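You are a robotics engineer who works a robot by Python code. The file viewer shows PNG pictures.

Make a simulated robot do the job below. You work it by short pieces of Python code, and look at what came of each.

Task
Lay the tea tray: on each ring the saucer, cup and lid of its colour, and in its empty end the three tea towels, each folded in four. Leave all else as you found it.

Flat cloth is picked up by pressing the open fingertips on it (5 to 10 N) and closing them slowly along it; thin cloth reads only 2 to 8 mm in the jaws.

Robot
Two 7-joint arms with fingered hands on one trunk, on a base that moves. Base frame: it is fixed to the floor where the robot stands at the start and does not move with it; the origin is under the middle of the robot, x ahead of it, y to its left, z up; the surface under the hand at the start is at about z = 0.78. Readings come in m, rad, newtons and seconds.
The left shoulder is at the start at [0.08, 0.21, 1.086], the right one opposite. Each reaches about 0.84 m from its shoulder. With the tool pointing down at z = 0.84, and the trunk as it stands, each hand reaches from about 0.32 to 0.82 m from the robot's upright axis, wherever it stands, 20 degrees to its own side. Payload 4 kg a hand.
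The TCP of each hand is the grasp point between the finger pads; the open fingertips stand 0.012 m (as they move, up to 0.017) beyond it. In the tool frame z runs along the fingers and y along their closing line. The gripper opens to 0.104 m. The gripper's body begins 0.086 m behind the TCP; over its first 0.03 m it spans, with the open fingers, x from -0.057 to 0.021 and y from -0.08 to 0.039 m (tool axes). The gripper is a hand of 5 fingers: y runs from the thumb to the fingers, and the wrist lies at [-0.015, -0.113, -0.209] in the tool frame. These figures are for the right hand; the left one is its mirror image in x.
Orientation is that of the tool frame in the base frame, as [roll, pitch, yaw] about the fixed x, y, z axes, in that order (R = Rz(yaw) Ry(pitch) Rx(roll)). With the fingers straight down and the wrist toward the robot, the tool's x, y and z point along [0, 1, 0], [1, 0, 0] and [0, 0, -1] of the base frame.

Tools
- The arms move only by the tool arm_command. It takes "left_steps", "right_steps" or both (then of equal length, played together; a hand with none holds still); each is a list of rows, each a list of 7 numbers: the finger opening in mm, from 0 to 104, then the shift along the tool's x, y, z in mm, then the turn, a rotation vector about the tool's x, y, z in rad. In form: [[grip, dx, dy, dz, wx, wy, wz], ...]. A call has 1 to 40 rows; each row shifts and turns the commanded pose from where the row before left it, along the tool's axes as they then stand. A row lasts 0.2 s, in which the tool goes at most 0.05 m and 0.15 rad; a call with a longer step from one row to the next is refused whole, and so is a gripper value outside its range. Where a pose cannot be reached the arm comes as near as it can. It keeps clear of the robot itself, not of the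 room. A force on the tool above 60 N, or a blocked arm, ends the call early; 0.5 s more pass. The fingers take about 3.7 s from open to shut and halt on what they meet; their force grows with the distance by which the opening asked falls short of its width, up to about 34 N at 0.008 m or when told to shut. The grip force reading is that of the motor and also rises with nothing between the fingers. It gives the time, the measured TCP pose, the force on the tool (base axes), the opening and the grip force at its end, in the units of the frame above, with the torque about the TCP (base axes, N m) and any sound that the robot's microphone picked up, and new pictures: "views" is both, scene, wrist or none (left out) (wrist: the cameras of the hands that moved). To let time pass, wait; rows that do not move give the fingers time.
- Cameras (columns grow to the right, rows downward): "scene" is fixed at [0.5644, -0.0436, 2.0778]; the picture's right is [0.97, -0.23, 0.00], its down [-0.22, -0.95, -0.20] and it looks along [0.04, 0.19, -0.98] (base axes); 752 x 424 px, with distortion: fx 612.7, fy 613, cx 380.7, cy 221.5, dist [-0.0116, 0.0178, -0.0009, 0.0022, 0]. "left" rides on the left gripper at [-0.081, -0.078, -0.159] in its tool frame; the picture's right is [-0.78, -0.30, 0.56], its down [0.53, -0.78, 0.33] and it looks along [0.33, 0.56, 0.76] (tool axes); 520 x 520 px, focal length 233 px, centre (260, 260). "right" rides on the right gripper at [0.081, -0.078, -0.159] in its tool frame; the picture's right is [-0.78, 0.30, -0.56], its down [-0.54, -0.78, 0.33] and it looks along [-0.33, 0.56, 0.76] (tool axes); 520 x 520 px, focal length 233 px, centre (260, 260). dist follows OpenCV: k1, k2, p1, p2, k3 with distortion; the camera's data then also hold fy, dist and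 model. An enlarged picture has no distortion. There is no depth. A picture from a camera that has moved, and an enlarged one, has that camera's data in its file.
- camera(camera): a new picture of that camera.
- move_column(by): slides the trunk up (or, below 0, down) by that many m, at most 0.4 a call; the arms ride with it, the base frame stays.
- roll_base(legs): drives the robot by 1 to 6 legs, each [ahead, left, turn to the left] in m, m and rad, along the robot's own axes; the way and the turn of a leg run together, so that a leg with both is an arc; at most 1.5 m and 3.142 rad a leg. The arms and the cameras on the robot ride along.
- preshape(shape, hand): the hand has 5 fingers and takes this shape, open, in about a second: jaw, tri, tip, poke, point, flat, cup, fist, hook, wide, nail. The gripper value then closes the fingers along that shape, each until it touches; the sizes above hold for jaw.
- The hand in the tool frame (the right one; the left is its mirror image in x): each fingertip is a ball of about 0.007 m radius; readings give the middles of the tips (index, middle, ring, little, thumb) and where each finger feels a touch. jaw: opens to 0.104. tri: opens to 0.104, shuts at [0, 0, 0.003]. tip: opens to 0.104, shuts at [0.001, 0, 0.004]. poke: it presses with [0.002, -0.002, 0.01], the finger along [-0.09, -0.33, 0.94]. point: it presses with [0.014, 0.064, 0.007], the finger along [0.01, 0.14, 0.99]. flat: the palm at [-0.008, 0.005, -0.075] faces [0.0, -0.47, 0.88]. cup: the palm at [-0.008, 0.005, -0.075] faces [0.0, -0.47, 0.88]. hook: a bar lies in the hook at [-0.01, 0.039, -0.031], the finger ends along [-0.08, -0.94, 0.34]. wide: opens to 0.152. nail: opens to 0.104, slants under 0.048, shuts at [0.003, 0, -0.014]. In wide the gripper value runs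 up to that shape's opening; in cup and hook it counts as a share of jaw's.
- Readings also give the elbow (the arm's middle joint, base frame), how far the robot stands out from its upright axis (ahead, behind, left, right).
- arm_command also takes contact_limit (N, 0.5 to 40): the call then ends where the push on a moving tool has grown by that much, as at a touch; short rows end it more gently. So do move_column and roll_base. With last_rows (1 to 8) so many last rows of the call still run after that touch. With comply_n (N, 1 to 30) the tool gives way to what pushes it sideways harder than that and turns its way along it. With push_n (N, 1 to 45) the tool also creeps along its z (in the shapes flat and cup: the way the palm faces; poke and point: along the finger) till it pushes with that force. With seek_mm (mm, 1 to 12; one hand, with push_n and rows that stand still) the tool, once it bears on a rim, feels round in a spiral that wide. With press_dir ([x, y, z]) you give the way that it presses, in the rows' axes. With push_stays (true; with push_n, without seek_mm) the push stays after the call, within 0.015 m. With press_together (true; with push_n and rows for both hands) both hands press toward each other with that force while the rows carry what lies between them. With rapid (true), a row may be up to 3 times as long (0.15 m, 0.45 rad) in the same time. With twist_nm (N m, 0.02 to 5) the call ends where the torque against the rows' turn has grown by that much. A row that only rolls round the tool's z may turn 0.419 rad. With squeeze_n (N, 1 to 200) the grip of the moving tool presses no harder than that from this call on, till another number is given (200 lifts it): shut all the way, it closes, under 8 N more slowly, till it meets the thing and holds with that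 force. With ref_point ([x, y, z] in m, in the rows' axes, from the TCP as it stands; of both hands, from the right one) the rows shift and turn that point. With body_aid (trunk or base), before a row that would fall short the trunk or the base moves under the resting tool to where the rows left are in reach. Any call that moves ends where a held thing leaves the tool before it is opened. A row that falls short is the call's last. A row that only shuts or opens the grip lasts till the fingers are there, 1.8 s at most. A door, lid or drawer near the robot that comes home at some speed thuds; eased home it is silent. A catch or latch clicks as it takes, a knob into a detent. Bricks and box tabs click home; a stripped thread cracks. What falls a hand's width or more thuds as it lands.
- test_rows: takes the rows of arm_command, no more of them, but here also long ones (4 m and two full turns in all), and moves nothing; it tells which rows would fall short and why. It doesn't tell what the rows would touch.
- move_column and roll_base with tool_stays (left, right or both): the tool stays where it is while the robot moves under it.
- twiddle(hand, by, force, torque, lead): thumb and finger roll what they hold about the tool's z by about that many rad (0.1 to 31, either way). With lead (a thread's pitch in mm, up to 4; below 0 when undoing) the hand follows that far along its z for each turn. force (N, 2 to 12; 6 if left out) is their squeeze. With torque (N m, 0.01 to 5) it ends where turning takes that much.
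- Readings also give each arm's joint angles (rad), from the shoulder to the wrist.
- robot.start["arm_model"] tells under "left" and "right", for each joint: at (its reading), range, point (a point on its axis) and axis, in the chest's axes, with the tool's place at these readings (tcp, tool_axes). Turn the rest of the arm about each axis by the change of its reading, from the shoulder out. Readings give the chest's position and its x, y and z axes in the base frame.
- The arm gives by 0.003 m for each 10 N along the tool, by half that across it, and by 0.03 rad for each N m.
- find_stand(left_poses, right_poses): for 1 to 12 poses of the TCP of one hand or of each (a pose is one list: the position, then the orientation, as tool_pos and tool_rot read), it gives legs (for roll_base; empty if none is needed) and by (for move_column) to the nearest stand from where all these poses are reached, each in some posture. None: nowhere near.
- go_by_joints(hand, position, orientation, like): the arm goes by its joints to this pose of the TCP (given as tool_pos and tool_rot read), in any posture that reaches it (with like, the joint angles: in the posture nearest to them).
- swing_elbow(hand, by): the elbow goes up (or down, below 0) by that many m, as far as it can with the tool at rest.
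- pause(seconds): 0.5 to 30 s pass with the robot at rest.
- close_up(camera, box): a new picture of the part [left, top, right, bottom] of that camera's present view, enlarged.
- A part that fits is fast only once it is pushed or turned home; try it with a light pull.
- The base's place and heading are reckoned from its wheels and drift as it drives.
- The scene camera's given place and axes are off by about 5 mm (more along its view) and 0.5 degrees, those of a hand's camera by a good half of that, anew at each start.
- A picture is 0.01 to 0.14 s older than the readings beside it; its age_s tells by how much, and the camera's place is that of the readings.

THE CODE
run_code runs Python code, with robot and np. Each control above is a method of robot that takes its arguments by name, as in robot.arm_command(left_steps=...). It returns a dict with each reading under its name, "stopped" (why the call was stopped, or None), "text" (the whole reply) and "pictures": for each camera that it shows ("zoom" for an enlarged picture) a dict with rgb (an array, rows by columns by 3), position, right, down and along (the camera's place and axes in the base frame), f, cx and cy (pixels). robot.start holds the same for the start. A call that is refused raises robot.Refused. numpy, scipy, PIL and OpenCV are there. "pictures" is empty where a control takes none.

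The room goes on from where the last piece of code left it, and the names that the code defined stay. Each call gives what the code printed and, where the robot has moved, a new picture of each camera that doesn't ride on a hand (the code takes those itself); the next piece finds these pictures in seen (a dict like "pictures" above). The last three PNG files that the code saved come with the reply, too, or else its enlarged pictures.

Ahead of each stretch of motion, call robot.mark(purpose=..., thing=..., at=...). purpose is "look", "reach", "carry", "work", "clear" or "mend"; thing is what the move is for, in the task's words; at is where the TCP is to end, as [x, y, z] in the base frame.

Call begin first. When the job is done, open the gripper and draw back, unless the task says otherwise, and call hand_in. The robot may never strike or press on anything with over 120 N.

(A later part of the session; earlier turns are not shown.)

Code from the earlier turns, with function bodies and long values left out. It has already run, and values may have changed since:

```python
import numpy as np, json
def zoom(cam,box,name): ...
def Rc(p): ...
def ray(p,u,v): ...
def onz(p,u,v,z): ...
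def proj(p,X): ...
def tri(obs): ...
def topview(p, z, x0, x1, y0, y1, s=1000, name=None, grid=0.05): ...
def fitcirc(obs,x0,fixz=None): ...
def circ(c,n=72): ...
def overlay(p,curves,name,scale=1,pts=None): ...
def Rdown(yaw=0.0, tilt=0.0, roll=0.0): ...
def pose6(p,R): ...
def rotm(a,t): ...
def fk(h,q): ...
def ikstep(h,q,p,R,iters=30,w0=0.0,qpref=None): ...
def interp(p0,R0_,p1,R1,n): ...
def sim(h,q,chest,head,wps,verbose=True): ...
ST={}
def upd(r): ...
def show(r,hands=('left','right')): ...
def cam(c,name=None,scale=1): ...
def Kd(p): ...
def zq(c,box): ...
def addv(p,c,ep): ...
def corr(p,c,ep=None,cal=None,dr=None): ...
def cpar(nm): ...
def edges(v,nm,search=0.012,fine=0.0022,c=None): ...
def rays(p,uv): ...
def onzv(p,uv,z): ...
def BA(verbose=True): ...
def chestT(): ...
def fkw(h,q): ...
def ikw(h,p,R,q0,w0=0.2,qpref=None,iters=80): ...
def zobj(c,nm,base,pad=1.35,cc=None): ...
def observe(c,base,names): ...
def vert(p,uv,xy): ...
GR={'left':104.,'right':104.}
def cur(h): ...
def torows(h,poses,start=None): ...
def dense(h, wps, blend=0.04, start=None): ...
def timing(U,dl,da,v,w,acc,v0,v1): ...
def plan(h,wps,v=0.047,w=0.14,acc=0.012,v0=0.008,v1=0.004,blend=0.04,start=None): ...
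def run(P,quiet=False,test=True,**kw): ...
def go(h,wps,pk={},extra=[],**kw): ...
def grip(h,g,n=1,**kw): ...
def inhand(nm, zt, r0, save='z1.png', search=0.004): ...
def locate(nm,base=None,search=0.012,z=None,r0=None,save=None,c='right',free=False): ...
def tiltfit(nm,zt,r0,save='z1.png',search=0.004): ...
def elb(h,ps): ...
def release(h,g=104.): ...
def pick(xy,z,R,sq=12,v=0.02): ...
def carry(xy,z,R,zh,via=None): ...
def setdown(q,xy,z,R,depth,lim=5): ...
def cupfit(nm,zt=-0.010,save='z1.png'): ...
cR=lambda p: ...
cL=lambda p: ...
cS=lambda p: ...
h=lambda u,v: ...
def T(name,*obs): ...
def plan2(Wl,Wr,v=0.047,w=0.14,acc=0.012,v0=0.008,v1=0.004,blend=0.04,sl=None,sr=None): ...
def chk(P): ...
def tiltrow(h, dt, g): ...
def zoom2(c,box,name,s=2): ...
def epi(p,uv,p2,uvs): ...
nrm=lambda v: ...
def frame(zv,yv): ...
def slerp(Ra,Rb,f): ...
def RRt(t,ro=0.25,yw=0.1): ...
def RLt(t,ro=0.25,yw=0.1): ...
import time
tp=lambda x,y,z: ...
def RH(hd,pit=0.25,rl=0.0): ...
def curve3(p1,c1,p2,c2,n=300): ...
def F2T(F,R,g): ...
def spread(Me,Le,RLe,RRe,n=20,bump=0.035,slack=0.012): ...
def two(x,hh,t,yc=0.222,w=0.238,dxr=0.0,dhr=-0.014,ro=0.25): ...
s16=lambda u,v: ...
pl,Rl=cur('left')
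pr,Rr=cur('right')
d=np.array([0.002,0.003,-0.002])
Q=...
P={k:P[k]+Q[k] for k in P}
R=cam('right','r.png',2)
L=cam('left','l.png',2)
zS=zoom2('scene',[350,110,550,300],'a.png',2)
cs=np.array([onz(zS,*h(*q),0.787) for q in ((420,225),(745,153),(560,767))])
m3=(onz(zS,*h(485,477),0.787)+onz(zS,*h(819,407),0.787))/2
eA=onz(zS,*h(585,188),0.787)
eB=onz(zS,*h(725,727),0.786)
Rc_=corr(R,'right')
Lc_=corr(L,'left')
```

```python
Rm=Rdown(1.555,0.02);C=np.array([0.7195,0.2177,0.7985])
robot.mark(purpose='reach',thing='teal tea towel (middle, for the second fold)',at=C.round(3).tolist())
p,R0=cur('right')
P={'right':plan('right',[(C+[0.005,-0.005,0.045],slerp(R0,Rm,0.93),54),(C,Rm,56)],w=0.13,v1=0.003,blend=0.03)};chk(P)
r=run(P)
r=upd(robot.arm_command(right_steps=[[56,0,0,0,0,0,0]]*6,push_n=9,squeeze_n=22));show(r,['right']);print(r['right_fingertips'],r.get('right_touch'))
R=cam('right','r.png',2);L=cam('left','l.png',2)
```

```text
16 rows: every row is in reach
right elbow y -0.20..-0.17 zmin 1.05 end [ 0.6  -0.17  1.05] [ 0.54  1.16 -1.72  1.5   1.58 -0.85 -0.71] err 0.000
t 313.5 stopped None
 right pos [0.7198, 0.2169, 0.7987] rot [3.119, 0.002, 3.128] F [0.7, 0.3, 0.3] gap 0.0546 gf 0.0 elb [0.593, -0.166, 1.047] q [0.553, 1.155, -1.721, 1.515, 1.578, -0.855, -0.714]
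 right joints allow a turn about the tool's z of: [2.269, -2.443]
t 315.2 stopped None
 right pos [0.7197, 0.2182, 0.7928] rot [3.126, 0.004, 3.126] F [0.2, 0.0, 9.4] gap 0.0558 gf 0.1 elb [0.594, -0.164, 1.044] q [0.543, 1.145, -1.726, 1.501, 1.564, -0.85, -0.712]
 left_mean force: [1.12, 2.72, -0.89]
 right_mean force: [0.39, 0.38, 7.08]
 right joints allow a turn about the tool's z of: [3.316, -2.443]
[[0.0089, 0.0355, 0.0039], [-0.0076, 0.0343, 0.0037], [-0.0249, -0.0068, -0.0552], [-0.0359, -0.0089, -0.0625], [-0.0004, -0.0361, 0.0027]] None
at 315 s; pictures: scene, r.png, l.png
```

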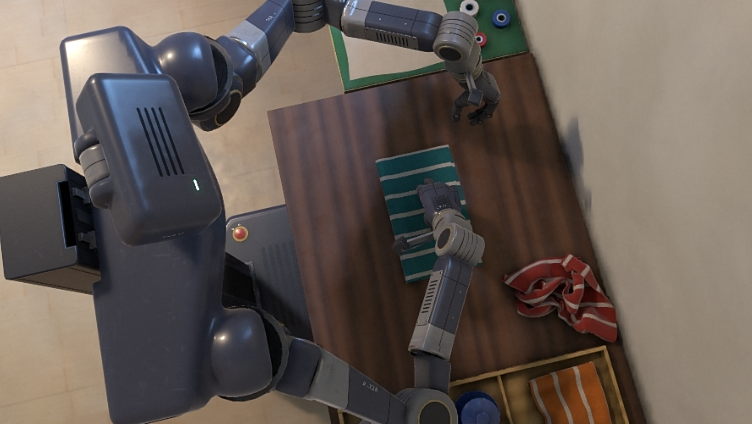

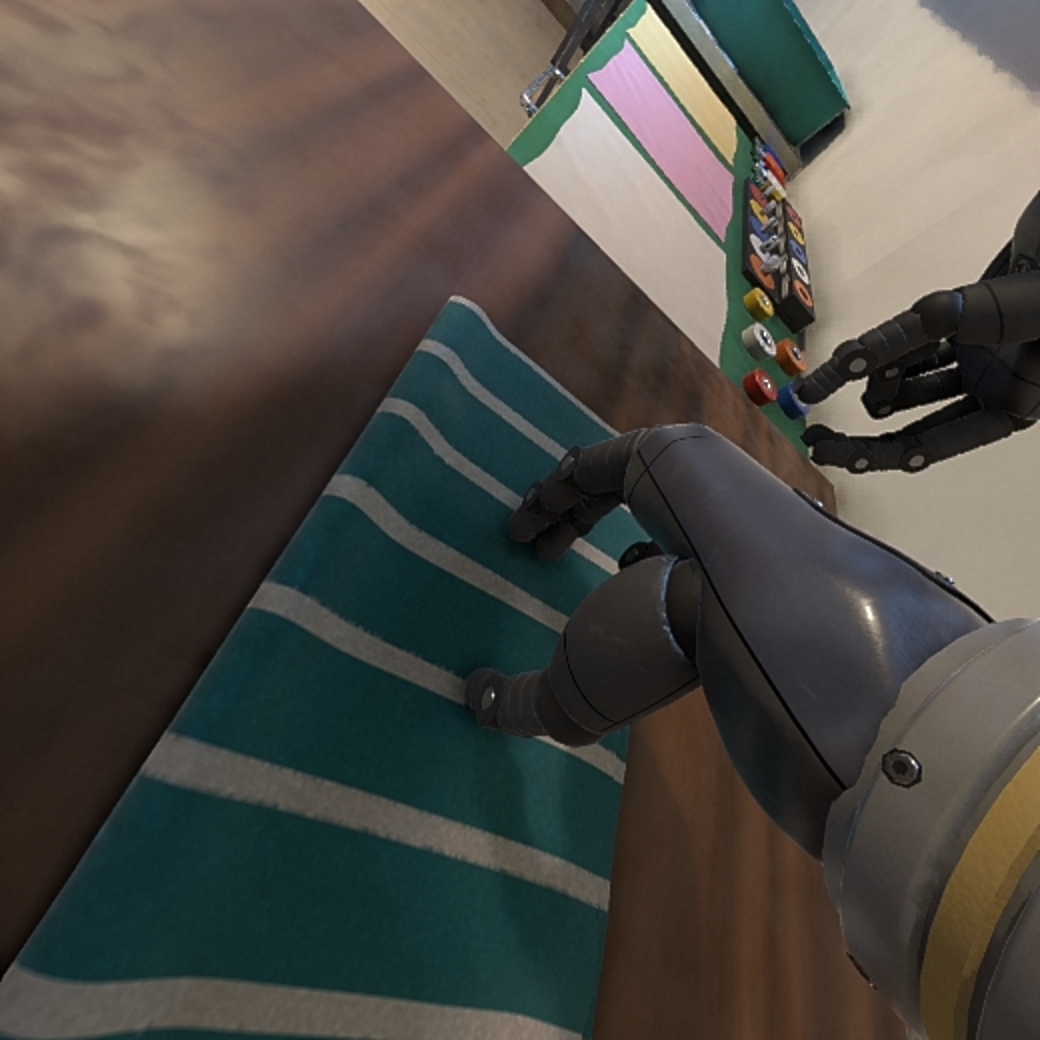

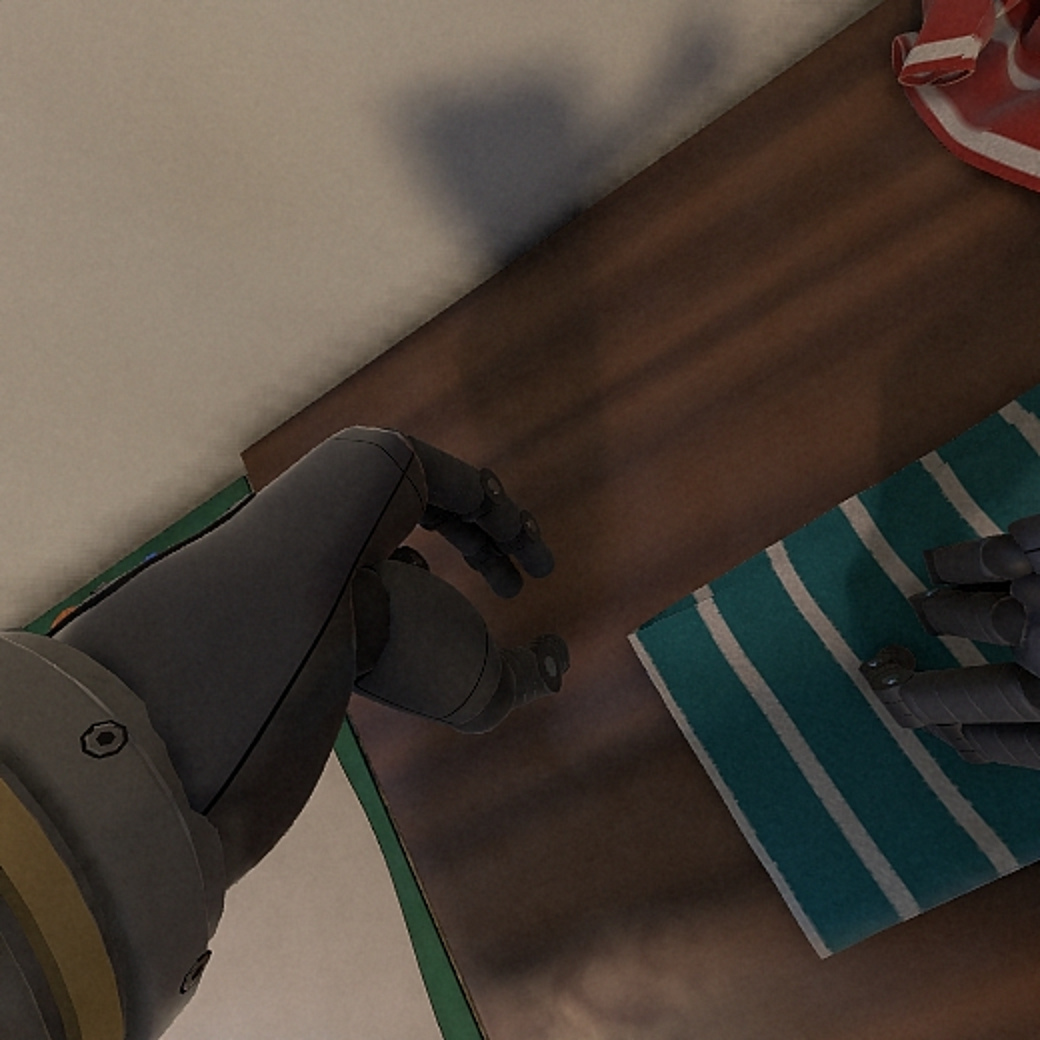

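```python
robot.mark(purpose='work',thing='teal tea towel (pinch the middle, second fold)',at=[0.72,0.218,0.96])
r=upd(robot.arm_command(right_steps=[[g,0,0,0,0,0,0] for g in (52,48,44,40,36,32,28,24,20,16,16)],push_n=9));GR['right']=16;show(r,['right']);print(r['right_fingertips'])
R=cam('right','r.png',2);L=cam('left','l.png',2)
```

```text
t 320.5 stopped None
 right pos [0.7199, 0.2194, 0.7919] rot [3.11, 0.005, 3.126] F [0.7, 1.7, 9.9] gap 0.0132 gf 3.9 elb [0.591, -0.165, 1.04] q [0.553, 1.131, -1.721, 1.499, 1.567, -0.843, -0.731]
 left_mean force: [2.08, 2.0, -0.17]
 right_mean force: [0.05, 1.02, 8.63]
 right joints allow a turn about the tool's z of: [3.316, -2.443]
[[0.0084, 0.0132, 0.0031], [-0.0088, 0.0131, 0.0032], [-0.0256, -0.0061, -0.0655], [-0.0367, -0.006, -0.0699], [0.0011, -0.0047, -0.0003]]
at 321 s; pictures: scene, r.png, l.png
```

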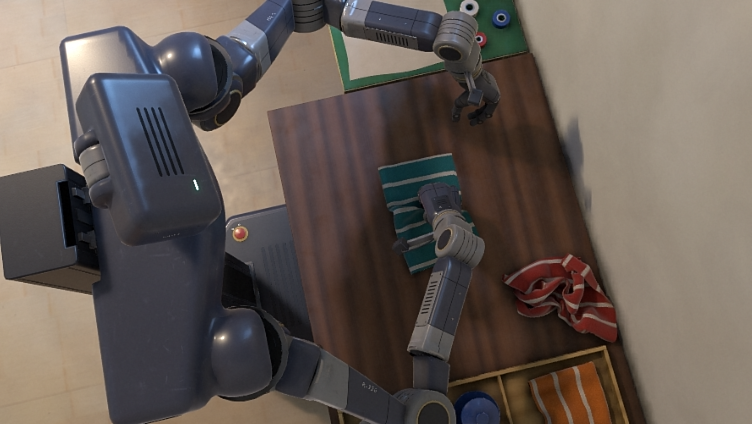

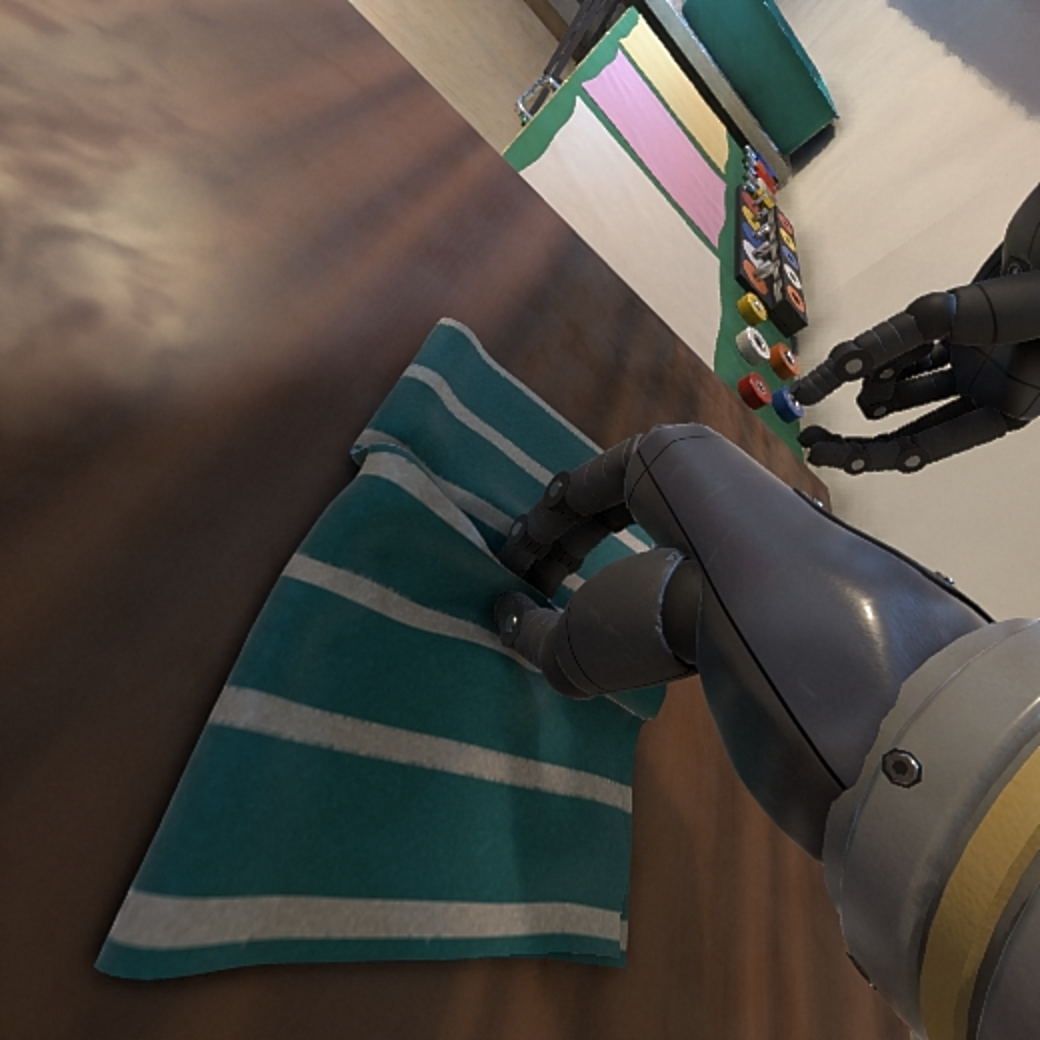

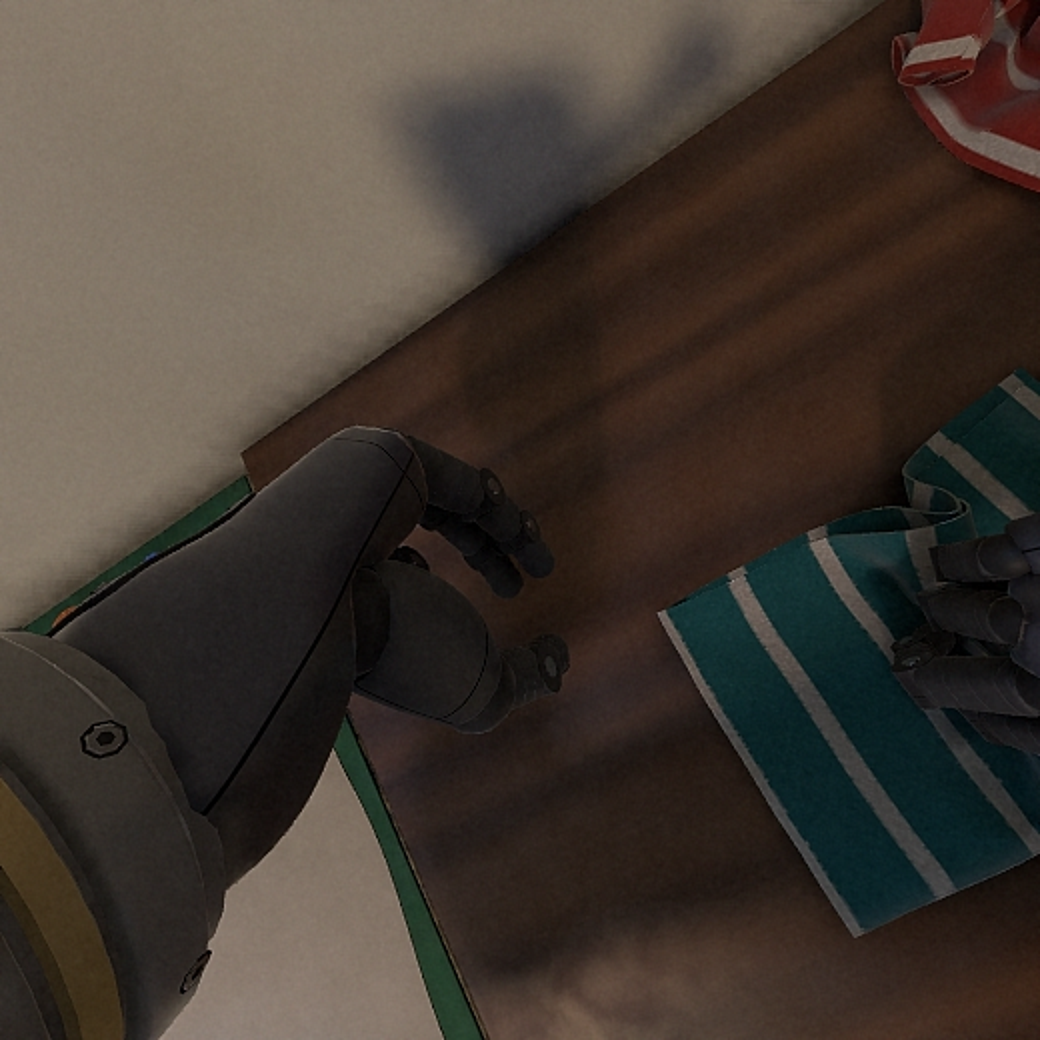

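```python
r=grip('right',0,squeeze_n=11)
p,R0=cur('right')
r=go('right',[(p+[0,0,0.03],Rdown(1.555,0.0),0),((p[0],p[1],0.96),Rdown(1.555,-0.03),0)],pk=dict(v=0.02,acc=0.005,v0=0.005,v1=0.005))
print(r['right_fingertips'])
time.sleep(2)
R=cam('right','r.png',2);L=cam('left','l.png',2)
zS=zoom2('scene',[350,110,550,300],'a.png',2)
```

```text
t 322.2 stopped None
 right pos [0.7198, 0.219, 0.7918] rot [3.112, 0.003, 3.126] F [-0.2, 0.1, 10.6] gap 0.0093 gf 11.2 elb [0.591, -0.164, 1.04] q [0.552, 1.131, -1.721, 1.499, 1.569, -0.845, -0.731]
 left_mean force: [1.7, 1.82, 0.09]
 right_mean force: [-0.01, 0.67, 10.51]
 right joints allow a turn about the tool's z of: [3.316, -2.443]
 tips [[0.0078, 0.0115, 0.0032], [-0.009, 0.0121, 0.0024], [-0.0251, -0.006, -0.063], [-0.0362, -0.0072, -0.0675], [-0.0001, -0.0059, 0.0009]]
t 325.5 stopped None
 right pos [0.7198, 0.2176, 0.9543] rot [-3.107, -0.003, 3.126] F [0.2, 0.1, 0.7] gap 0.0051 gf 11.6 elb [0.62, -0.167, 1.135] q [0.506, 1.477, -1.468, 1.637, 1.751, -1.126, -0.475]
 right joints allow a turn about the tool's z of: [3.316, -2.443]
[[0.0082, 0.0112, 0.0043], [-0.0089, 0.0102, 0.0034], [-0.0254, -0.0039, -0.0653], [-0.0365, -0.0061, -0.0709], [0.0008, -0.0063, 0.0019]]
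at 326 s; pictures: scene, r.png, l.png, a.png
```

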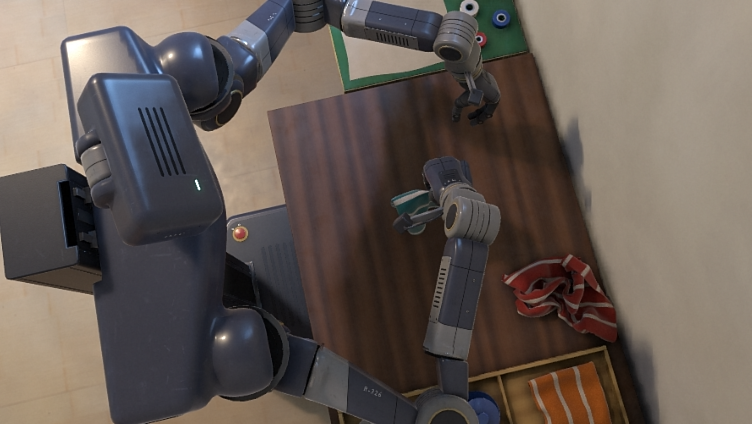

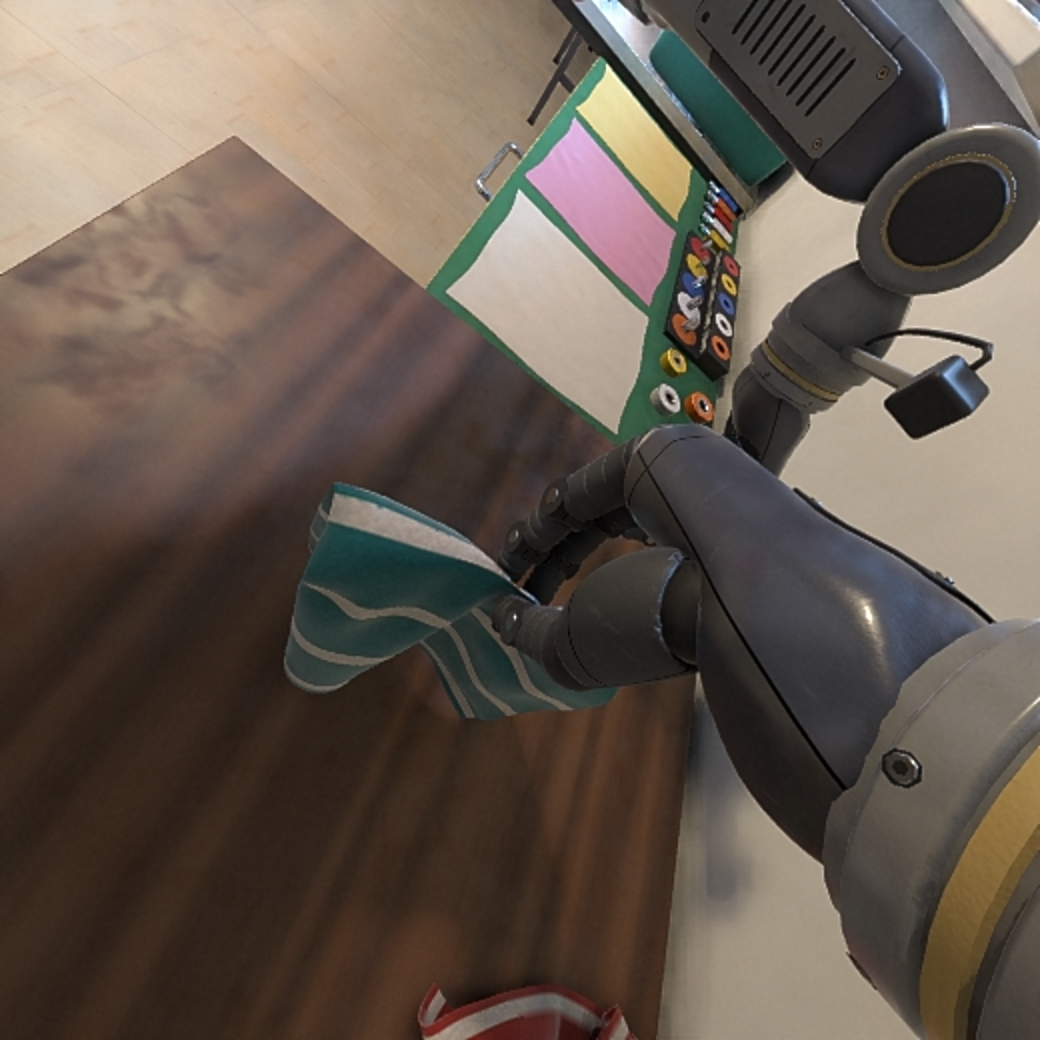

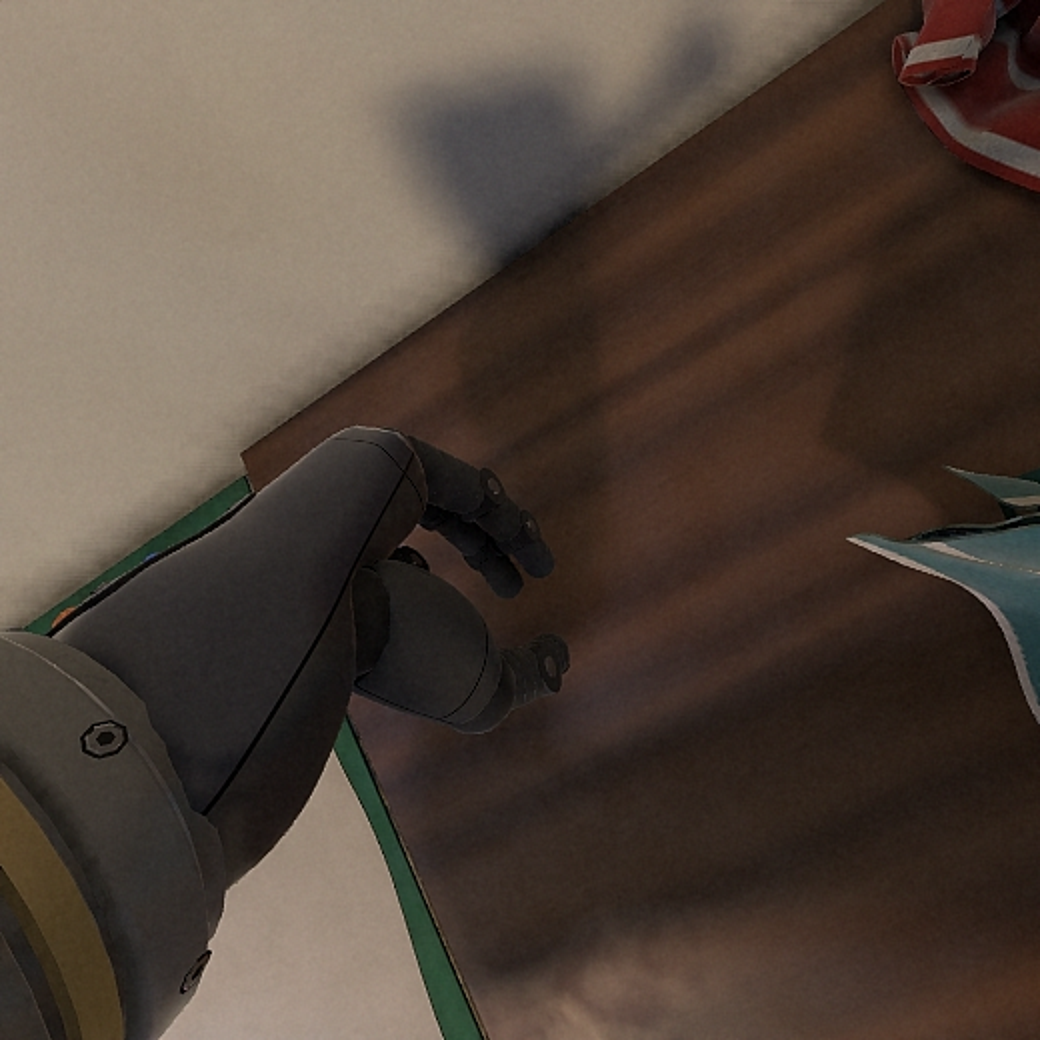

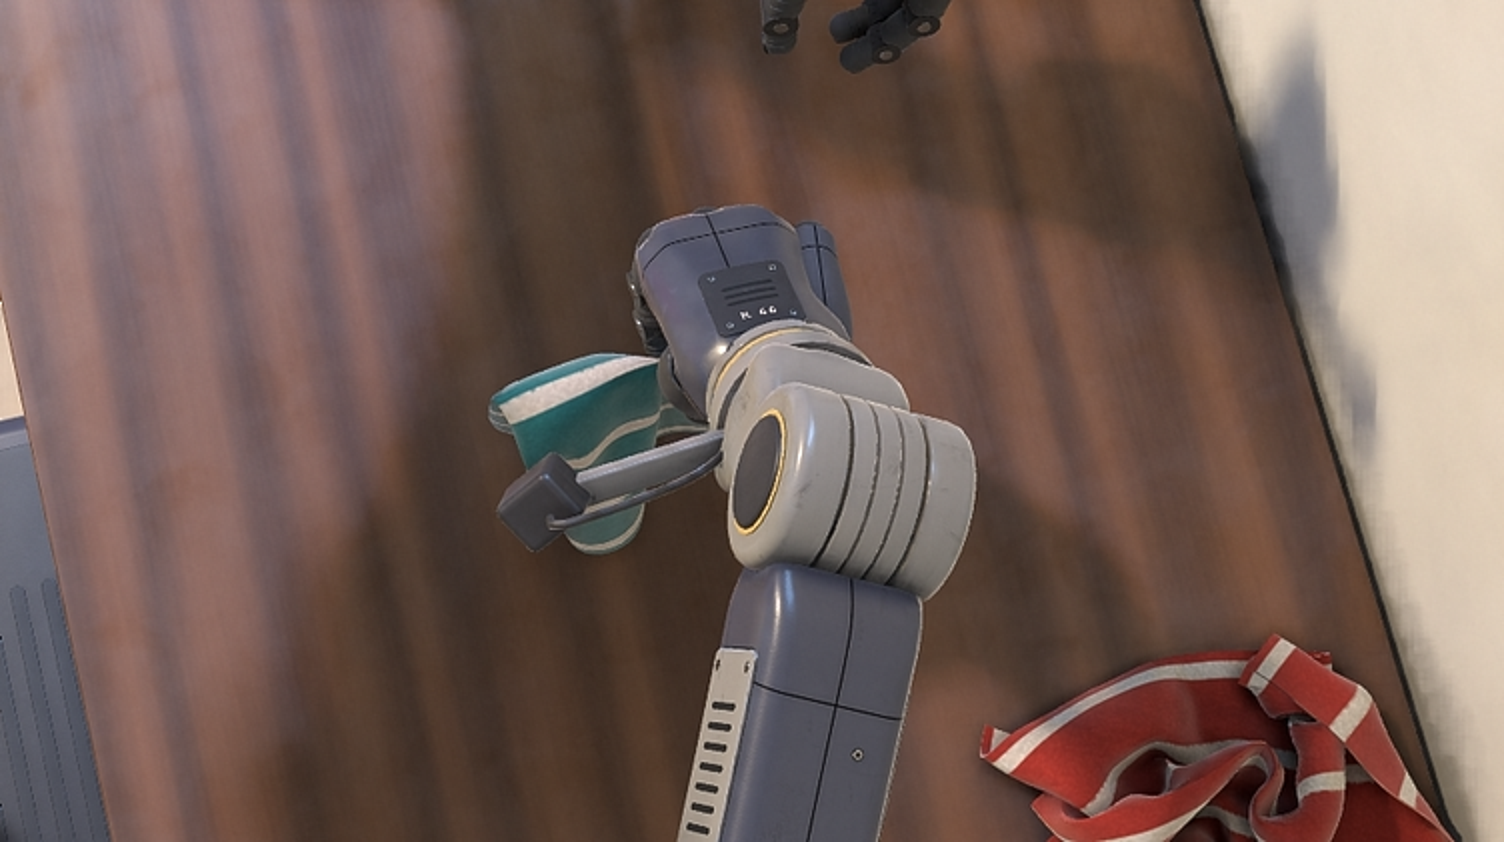

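```python
zR=zoom2('right',[130,220,320,410],'c.png')
zL=zoom2('left',[400,220,520,370],'b.png')
zS=zoom2('scene',[380,175,450,245],'a.png',2)
```

```text
at 326 s; pictures: c.png, b.png, a.png
```

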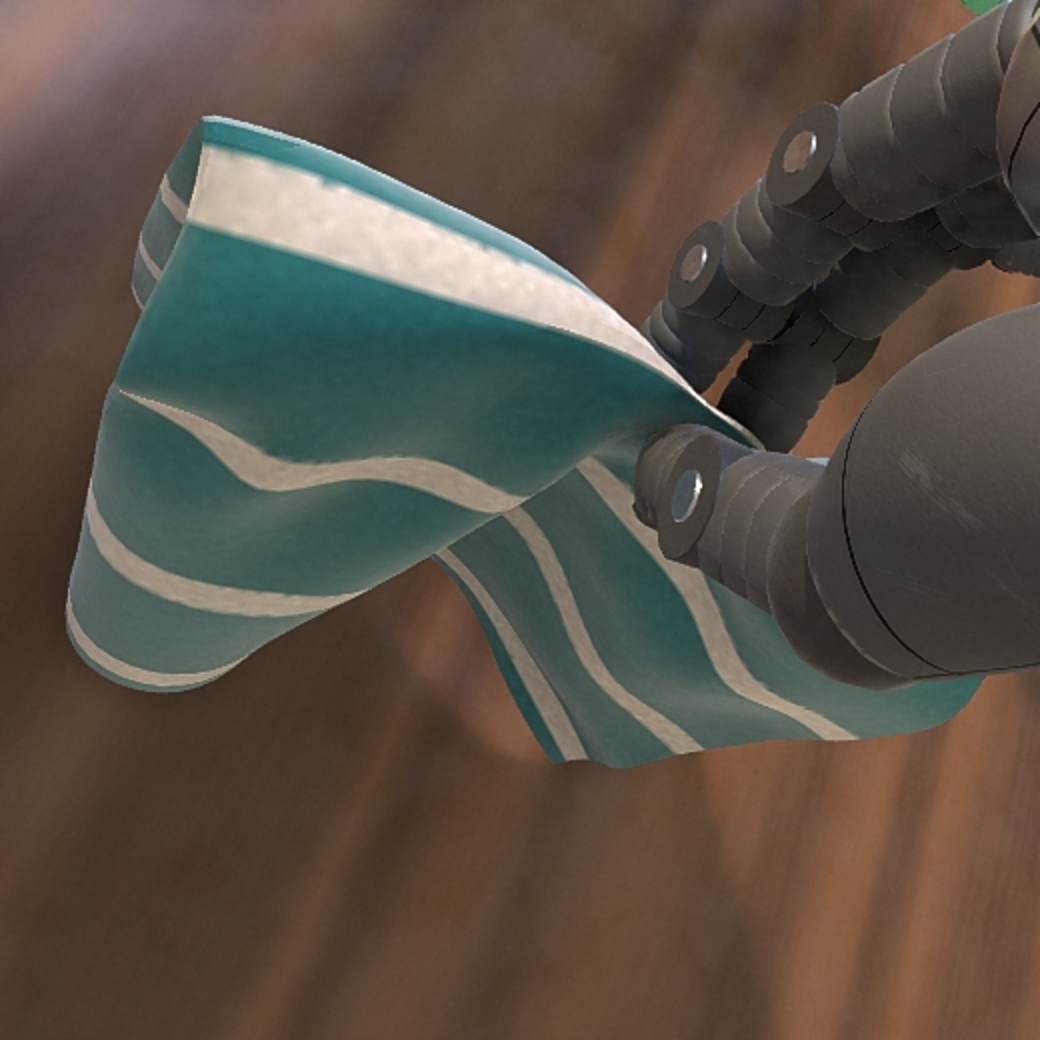

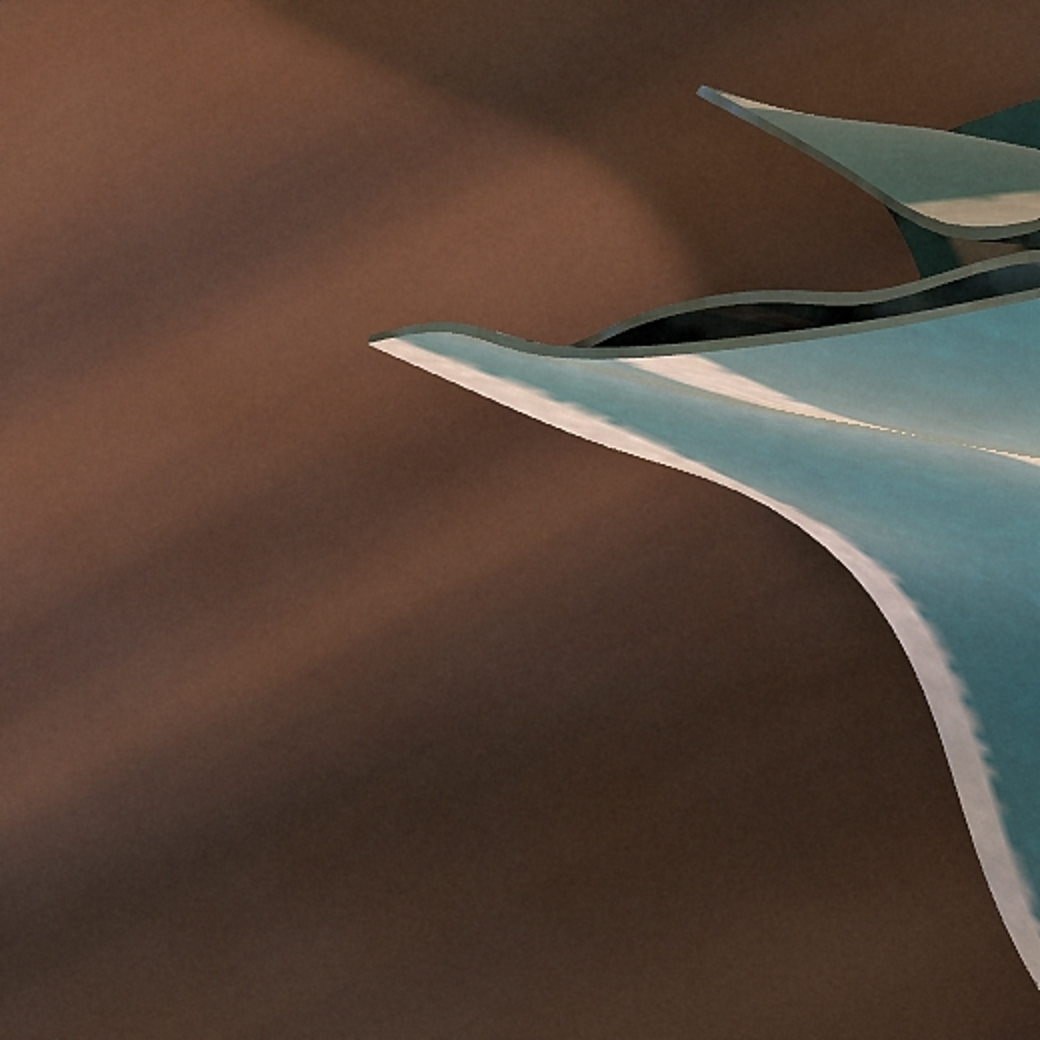

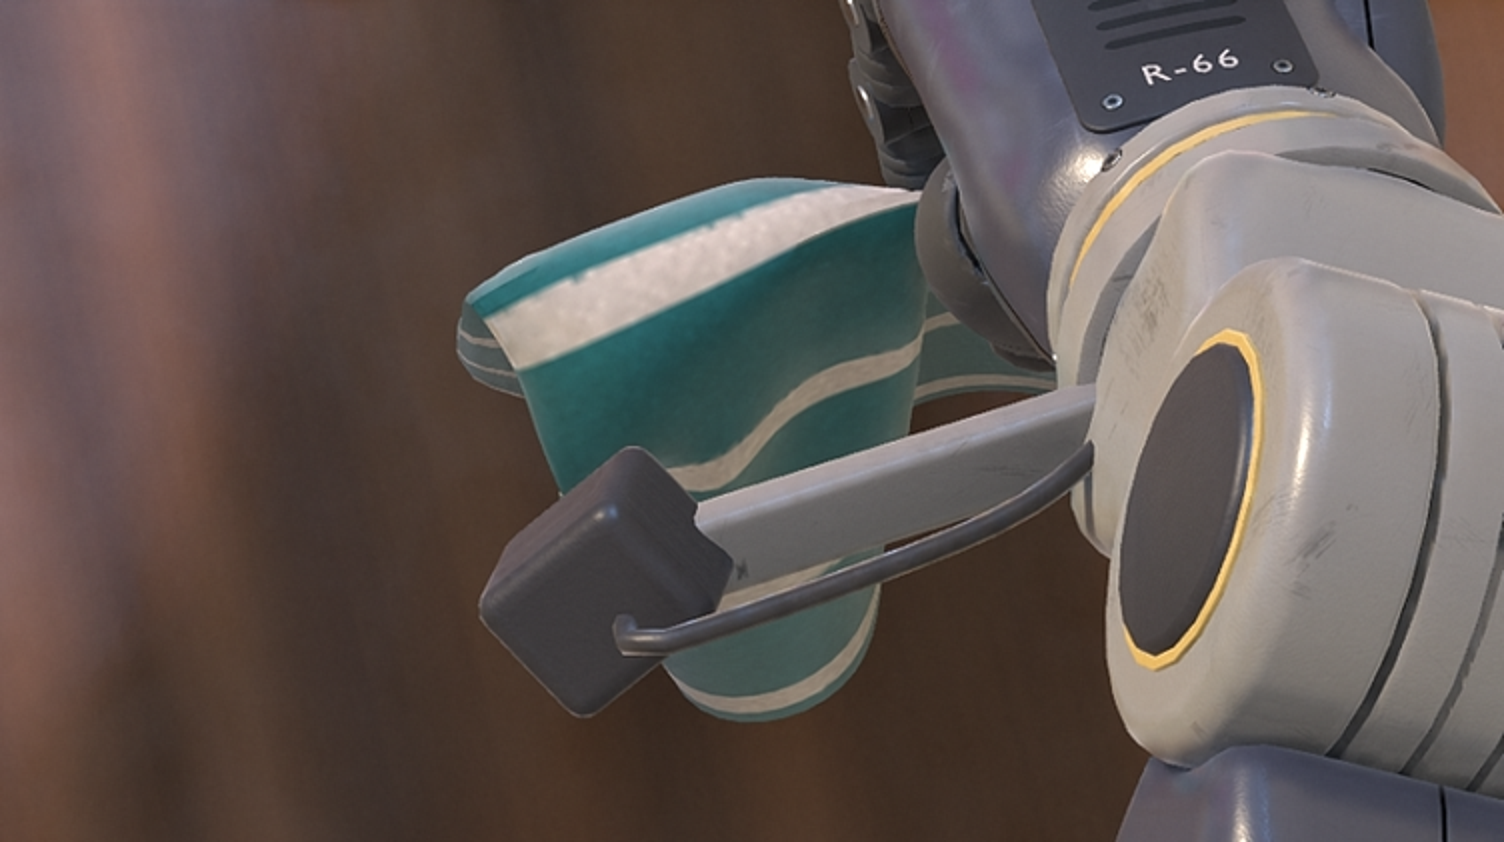

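```python
p,R0=cur('right');print(p)
T('spine end',(zR,h(205,120)),(zS,h(468,297)))
T('s3 low at end',(zR,h(187,222)),(zS,h(517,370)))
T('s3 up at end',(zR,h(203,147)),(zS,h(486,318)))
T('s4 kink',(zR,h(280,490)),(zS,h(715,488)))
T('s4 hump',(zR,h(400,458)),(zS,h(805,382)))
T('bulge low',(zR,h(160,692)),(zS,h(750,722)))
T('back half',(zR,h(135,285)),(zS,h(462,360)))
T('back s2',(zR,h(165,188)),(zS,h(465,335)))
T('far corner B',(zR,h(552,762)),(zL,h(700,90)))
for z in (0.82,0.83,0.84):print(onz(zL,*h(370,342),z).round(4),onz(zL,*h(830,550),z).round(4),onz(zL,*h(1040,990),z).round(4))
print(robot.start.keys())
print({k:ST[k] for k in ST if 'stand' in k or 'base' in k or 'chest' in k})
```

```text
[0.7198 0.2176 0.9543]
spine end [0.6373 0.2188 0.9598] [0.0021, 0.0021]
s3 low at end [0.642  0.2053 0.9617] [0.0021, 0.0021]
s3 up at end [0.6389 0.2141 0.9631] [0.002, 0.002]
s4 kink [0.661  0.1714 1.0056] [0.0008, 0.0008]
s4 hump [0.6841 0.1962 0.9479] [0.0008, 0.0008]
bulge low [0.6726 0.1577 0.9028] [0.0075, 0.0075]
back half [0.6431 0.2408 0.8216] [0.0025, 0.0025]
back s2 [0.6375 0.2199 0.9307] [0.0024, 0.0024]
far corner B [0.7937 0.1884 0.8043] [0.0046, 0.0046]
[0.7918 0.2449 0.82  ] [0.7455 0.218  0.82  ] [0.696  0.2309 0.82  ]
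[0.793 0.249 0.83 ] [0.7487 0.2232 0.83  ] [0.7012 0.2356 0.83  ]
[0.7942 0.253  0.84  ] [0.7519 0.2284 0.84  ] [0.7065 0.2402 0.84  ]
dict_keys(['stopped', 'text', 'time', 'left_tool_pos', 'left_tool_rot', 'left_contact_force', 'left_wrist_torque', 'left_finger_gap', 'left_grasp_force', 'left_shape', 'left_fingertips', 'left_joint angles', 'left_elbow', 'right_tool_pos', 'right_tool_rot', 'right_contact_force', 'right_wrist_torque', 'right_finger_gap', 'right_grasp_force', 'right_shape', 'right_fingertips', 'right_joint angles', 'right_elbow', 'trunk travel left (down, up)', 'robot x, y, heading', 'stands out', 'chest position', 'chest axes', 'pictures', 'arm_model'])
{'stands out': [0.62, 0.27, 0.48, 0.44], 'chest position': [0.2904, 0.204, 1.1646], 'chest axes': [[1.0, 0.0057, -0.0031], [-0.0057, 1.0, -0.0004], [0.0031, 0.0004, 1.0]]}
at 326 s; pictures: none, as the robot has not moved
```

```python
zS=zoom2('scene',[490,240,630,350],'a.png',2)
zR=zoom2('right',[195,460,275,520],'c.png')
zS2=zoom2('scene',[495,258,555,302],'b.png',2)
```

```text
at 326 s; pictures: a.png, c.png, b.png
```

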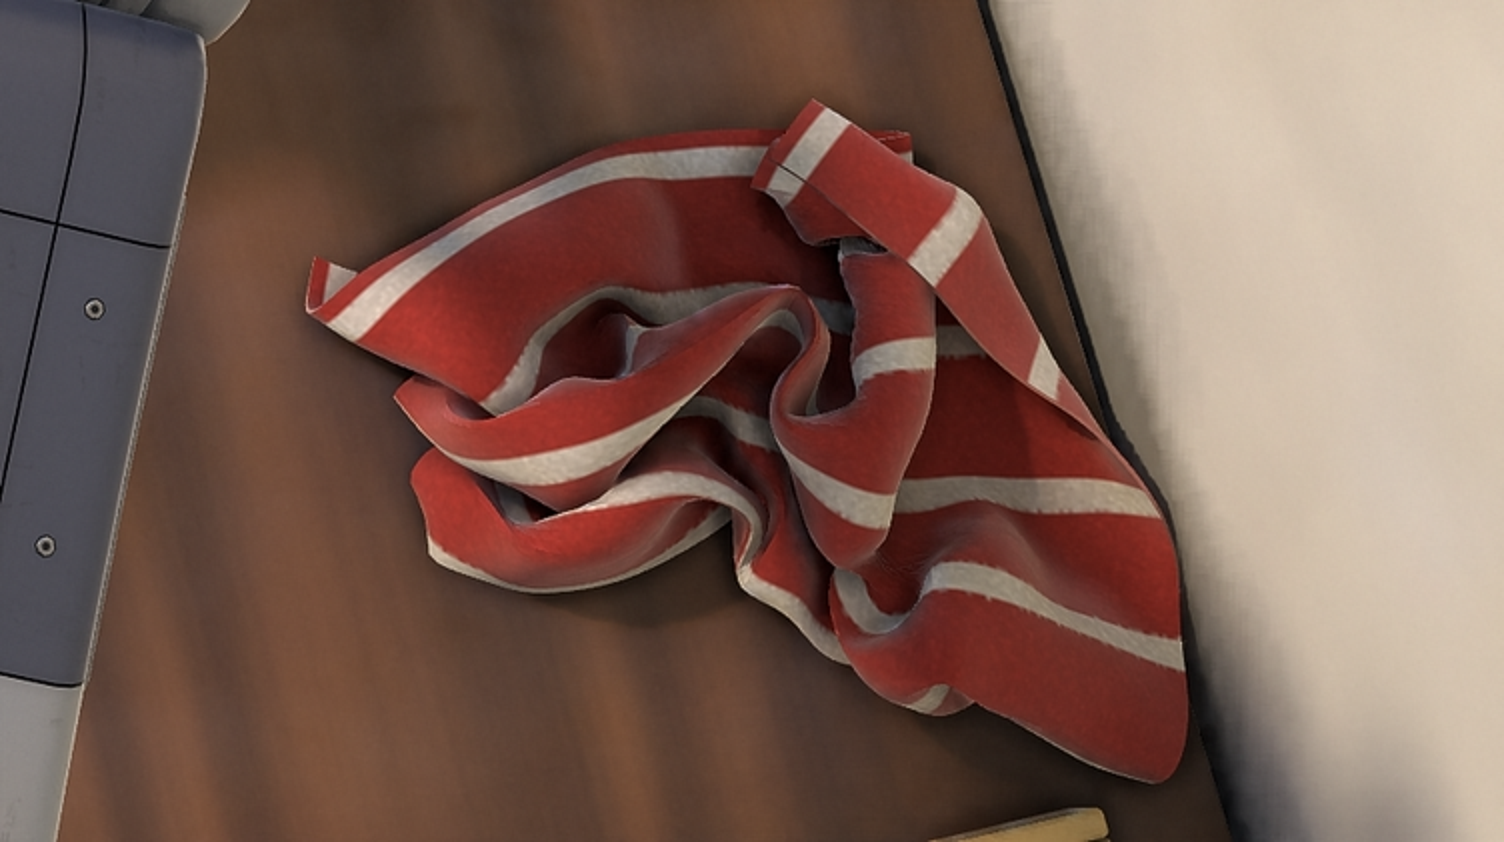

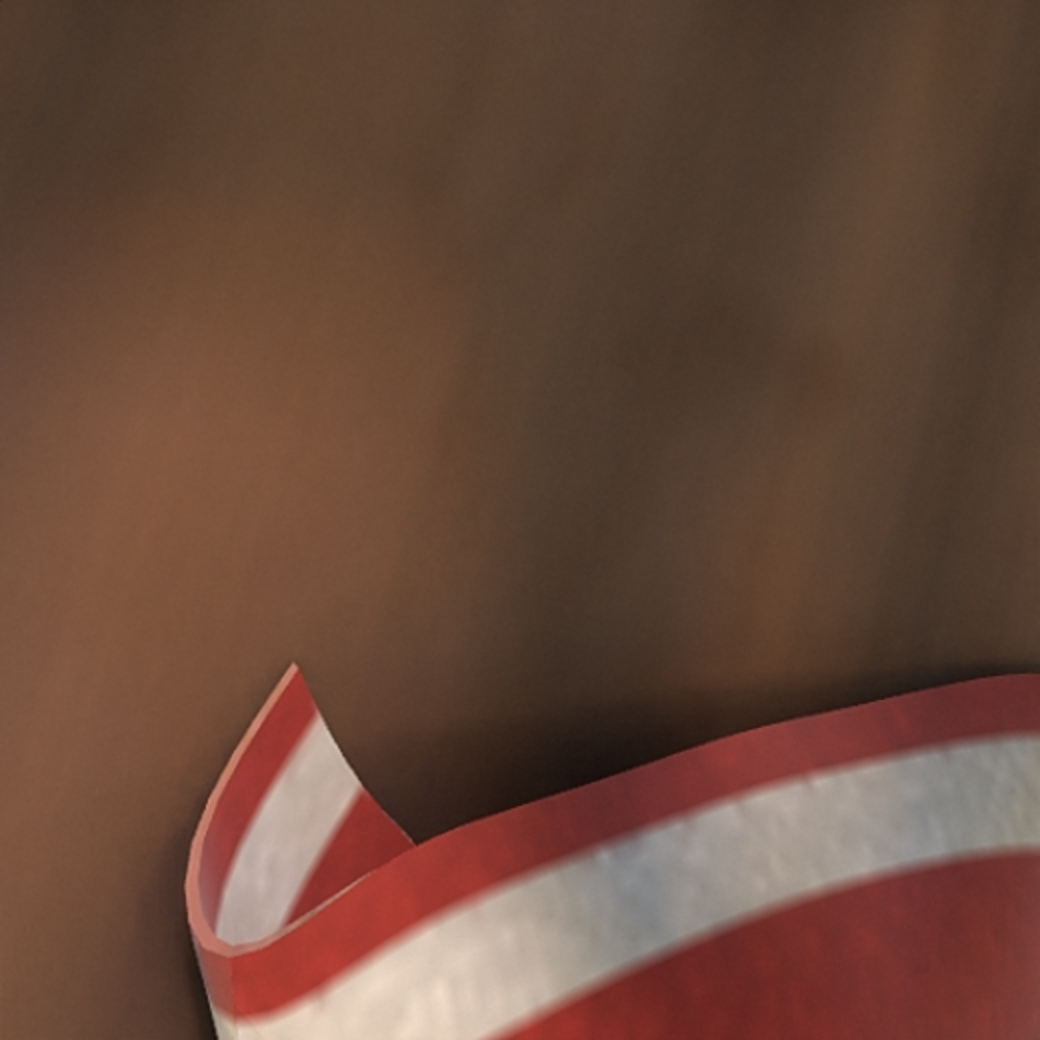

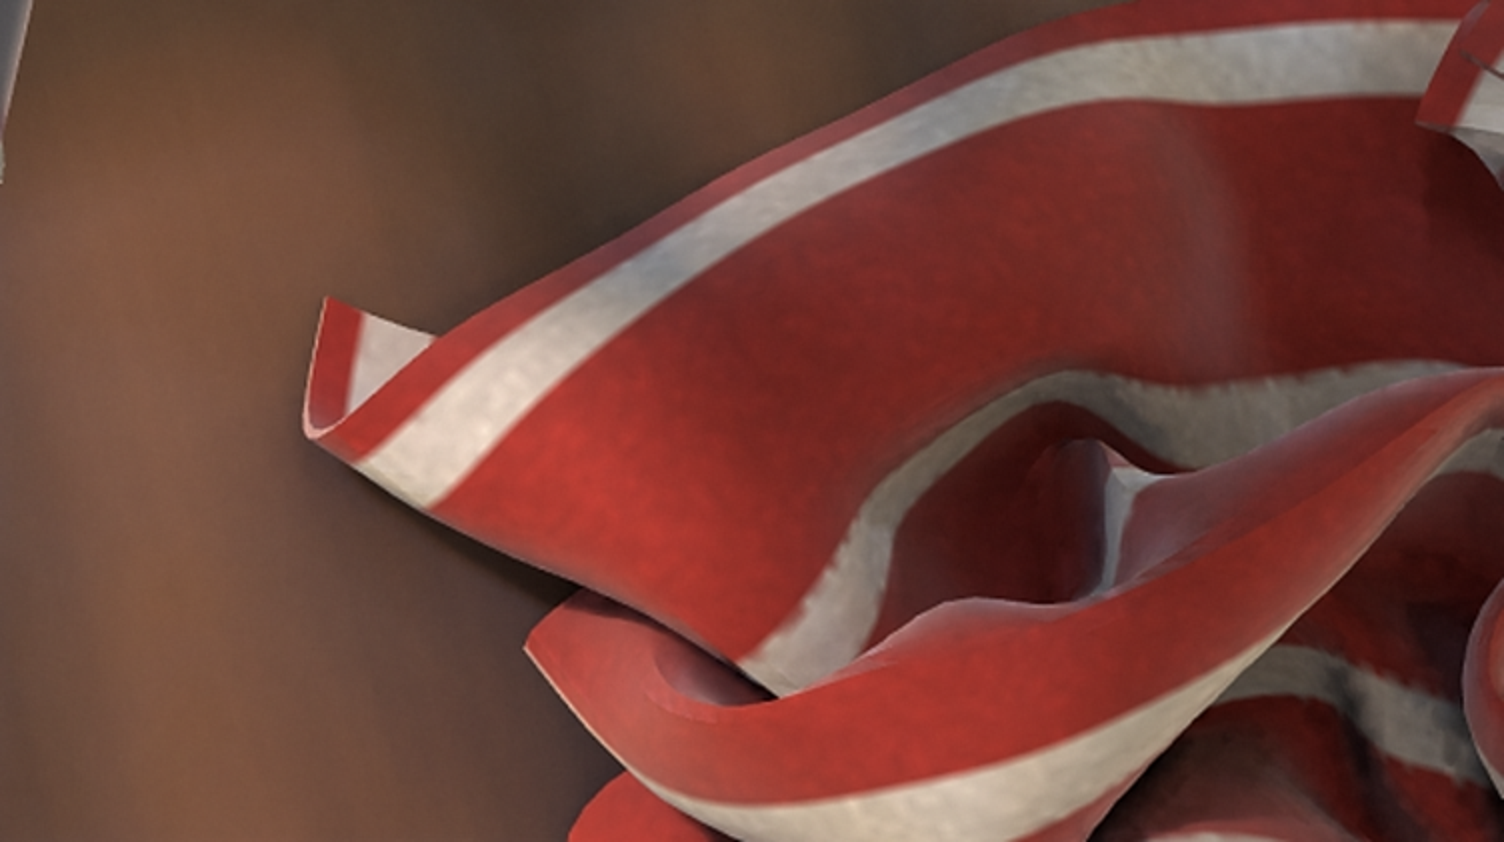

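```python
T('B1 tip',(zR,h(294,662)),(zS2,h(326,297)))
T('B1 stripe',(zR,h(317,715)),(zS2,h(363,313)))
T('B1 apex',(zR,h(222,952)),(zS2,h(310,437)))
T('B1 apex stripe',(zR,h(235,1022)),(zS2,h(362,463)))
for z in (0.79,0.80,0.81,0.82):print('A1?',onz(zS,*h(430,553),z).round(4))
Wr=[((0.79,0.03,0.995),Rdown(0.75,-0.05),0),((0.828,-0.20,0.985),Rdown(0.08,-0.08),0),((0.828,-0.249,0.958),Rdown(0,-0.1),0)]
P={'right':plan('right',Wr,v=0.035,w=0.1,acc=0.007,blend=0.06)};chk(P)
Q=plan('right',[((0.872,-0.249,0.908),Rdown(0,-0.12),0),((0.948,-0.249,0.832),Rdown(0,-0.25),0),((0.96,-0.249,0.842),Rdown(0,-0.12),0)],start=Wr[-1][:2])
chk({'right':P['right']+Q})
```

```text
B1 tip [0.8414 0.0514 0.7822] [0.0026, 0.0026]
B1 stripe [0.8446 0.0486 0.7836] [0.0026, 0.0026]
B1 apex [0.8331 0.0363 0.7972] [0.0034, 0.0034]
B1 apex stripe [0.8379 0.032  0.7954] [0.0029, 0.0029]
A1? [ 0.8471 -0.0365  0.79  ]
A1? [ 0.8449 -0.0365  0.8   ]
A1? [ 0.8427 -0.0366  0.81  ]
A1? [ 0.8404 -0.0366  0.82  ]
21 rows: every row is in reach
right elbow y -0.30..-0.17 zmin 1.13 end [ 0.44 -0.3   1.16] [ 1.28  1.57 -1.52  1.33  1.52 -1.08  0.06] err 0.000
29 rows: every row is in reach
right elbow y -0.30..-0.17 zmin 1.11 end [ 0.58 -0.22  1.11] [ 0.72  1.38 -1.52  0.48  1.58 -0.91 -0.29] err 0.000
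at 326 s; pictures: scene
```

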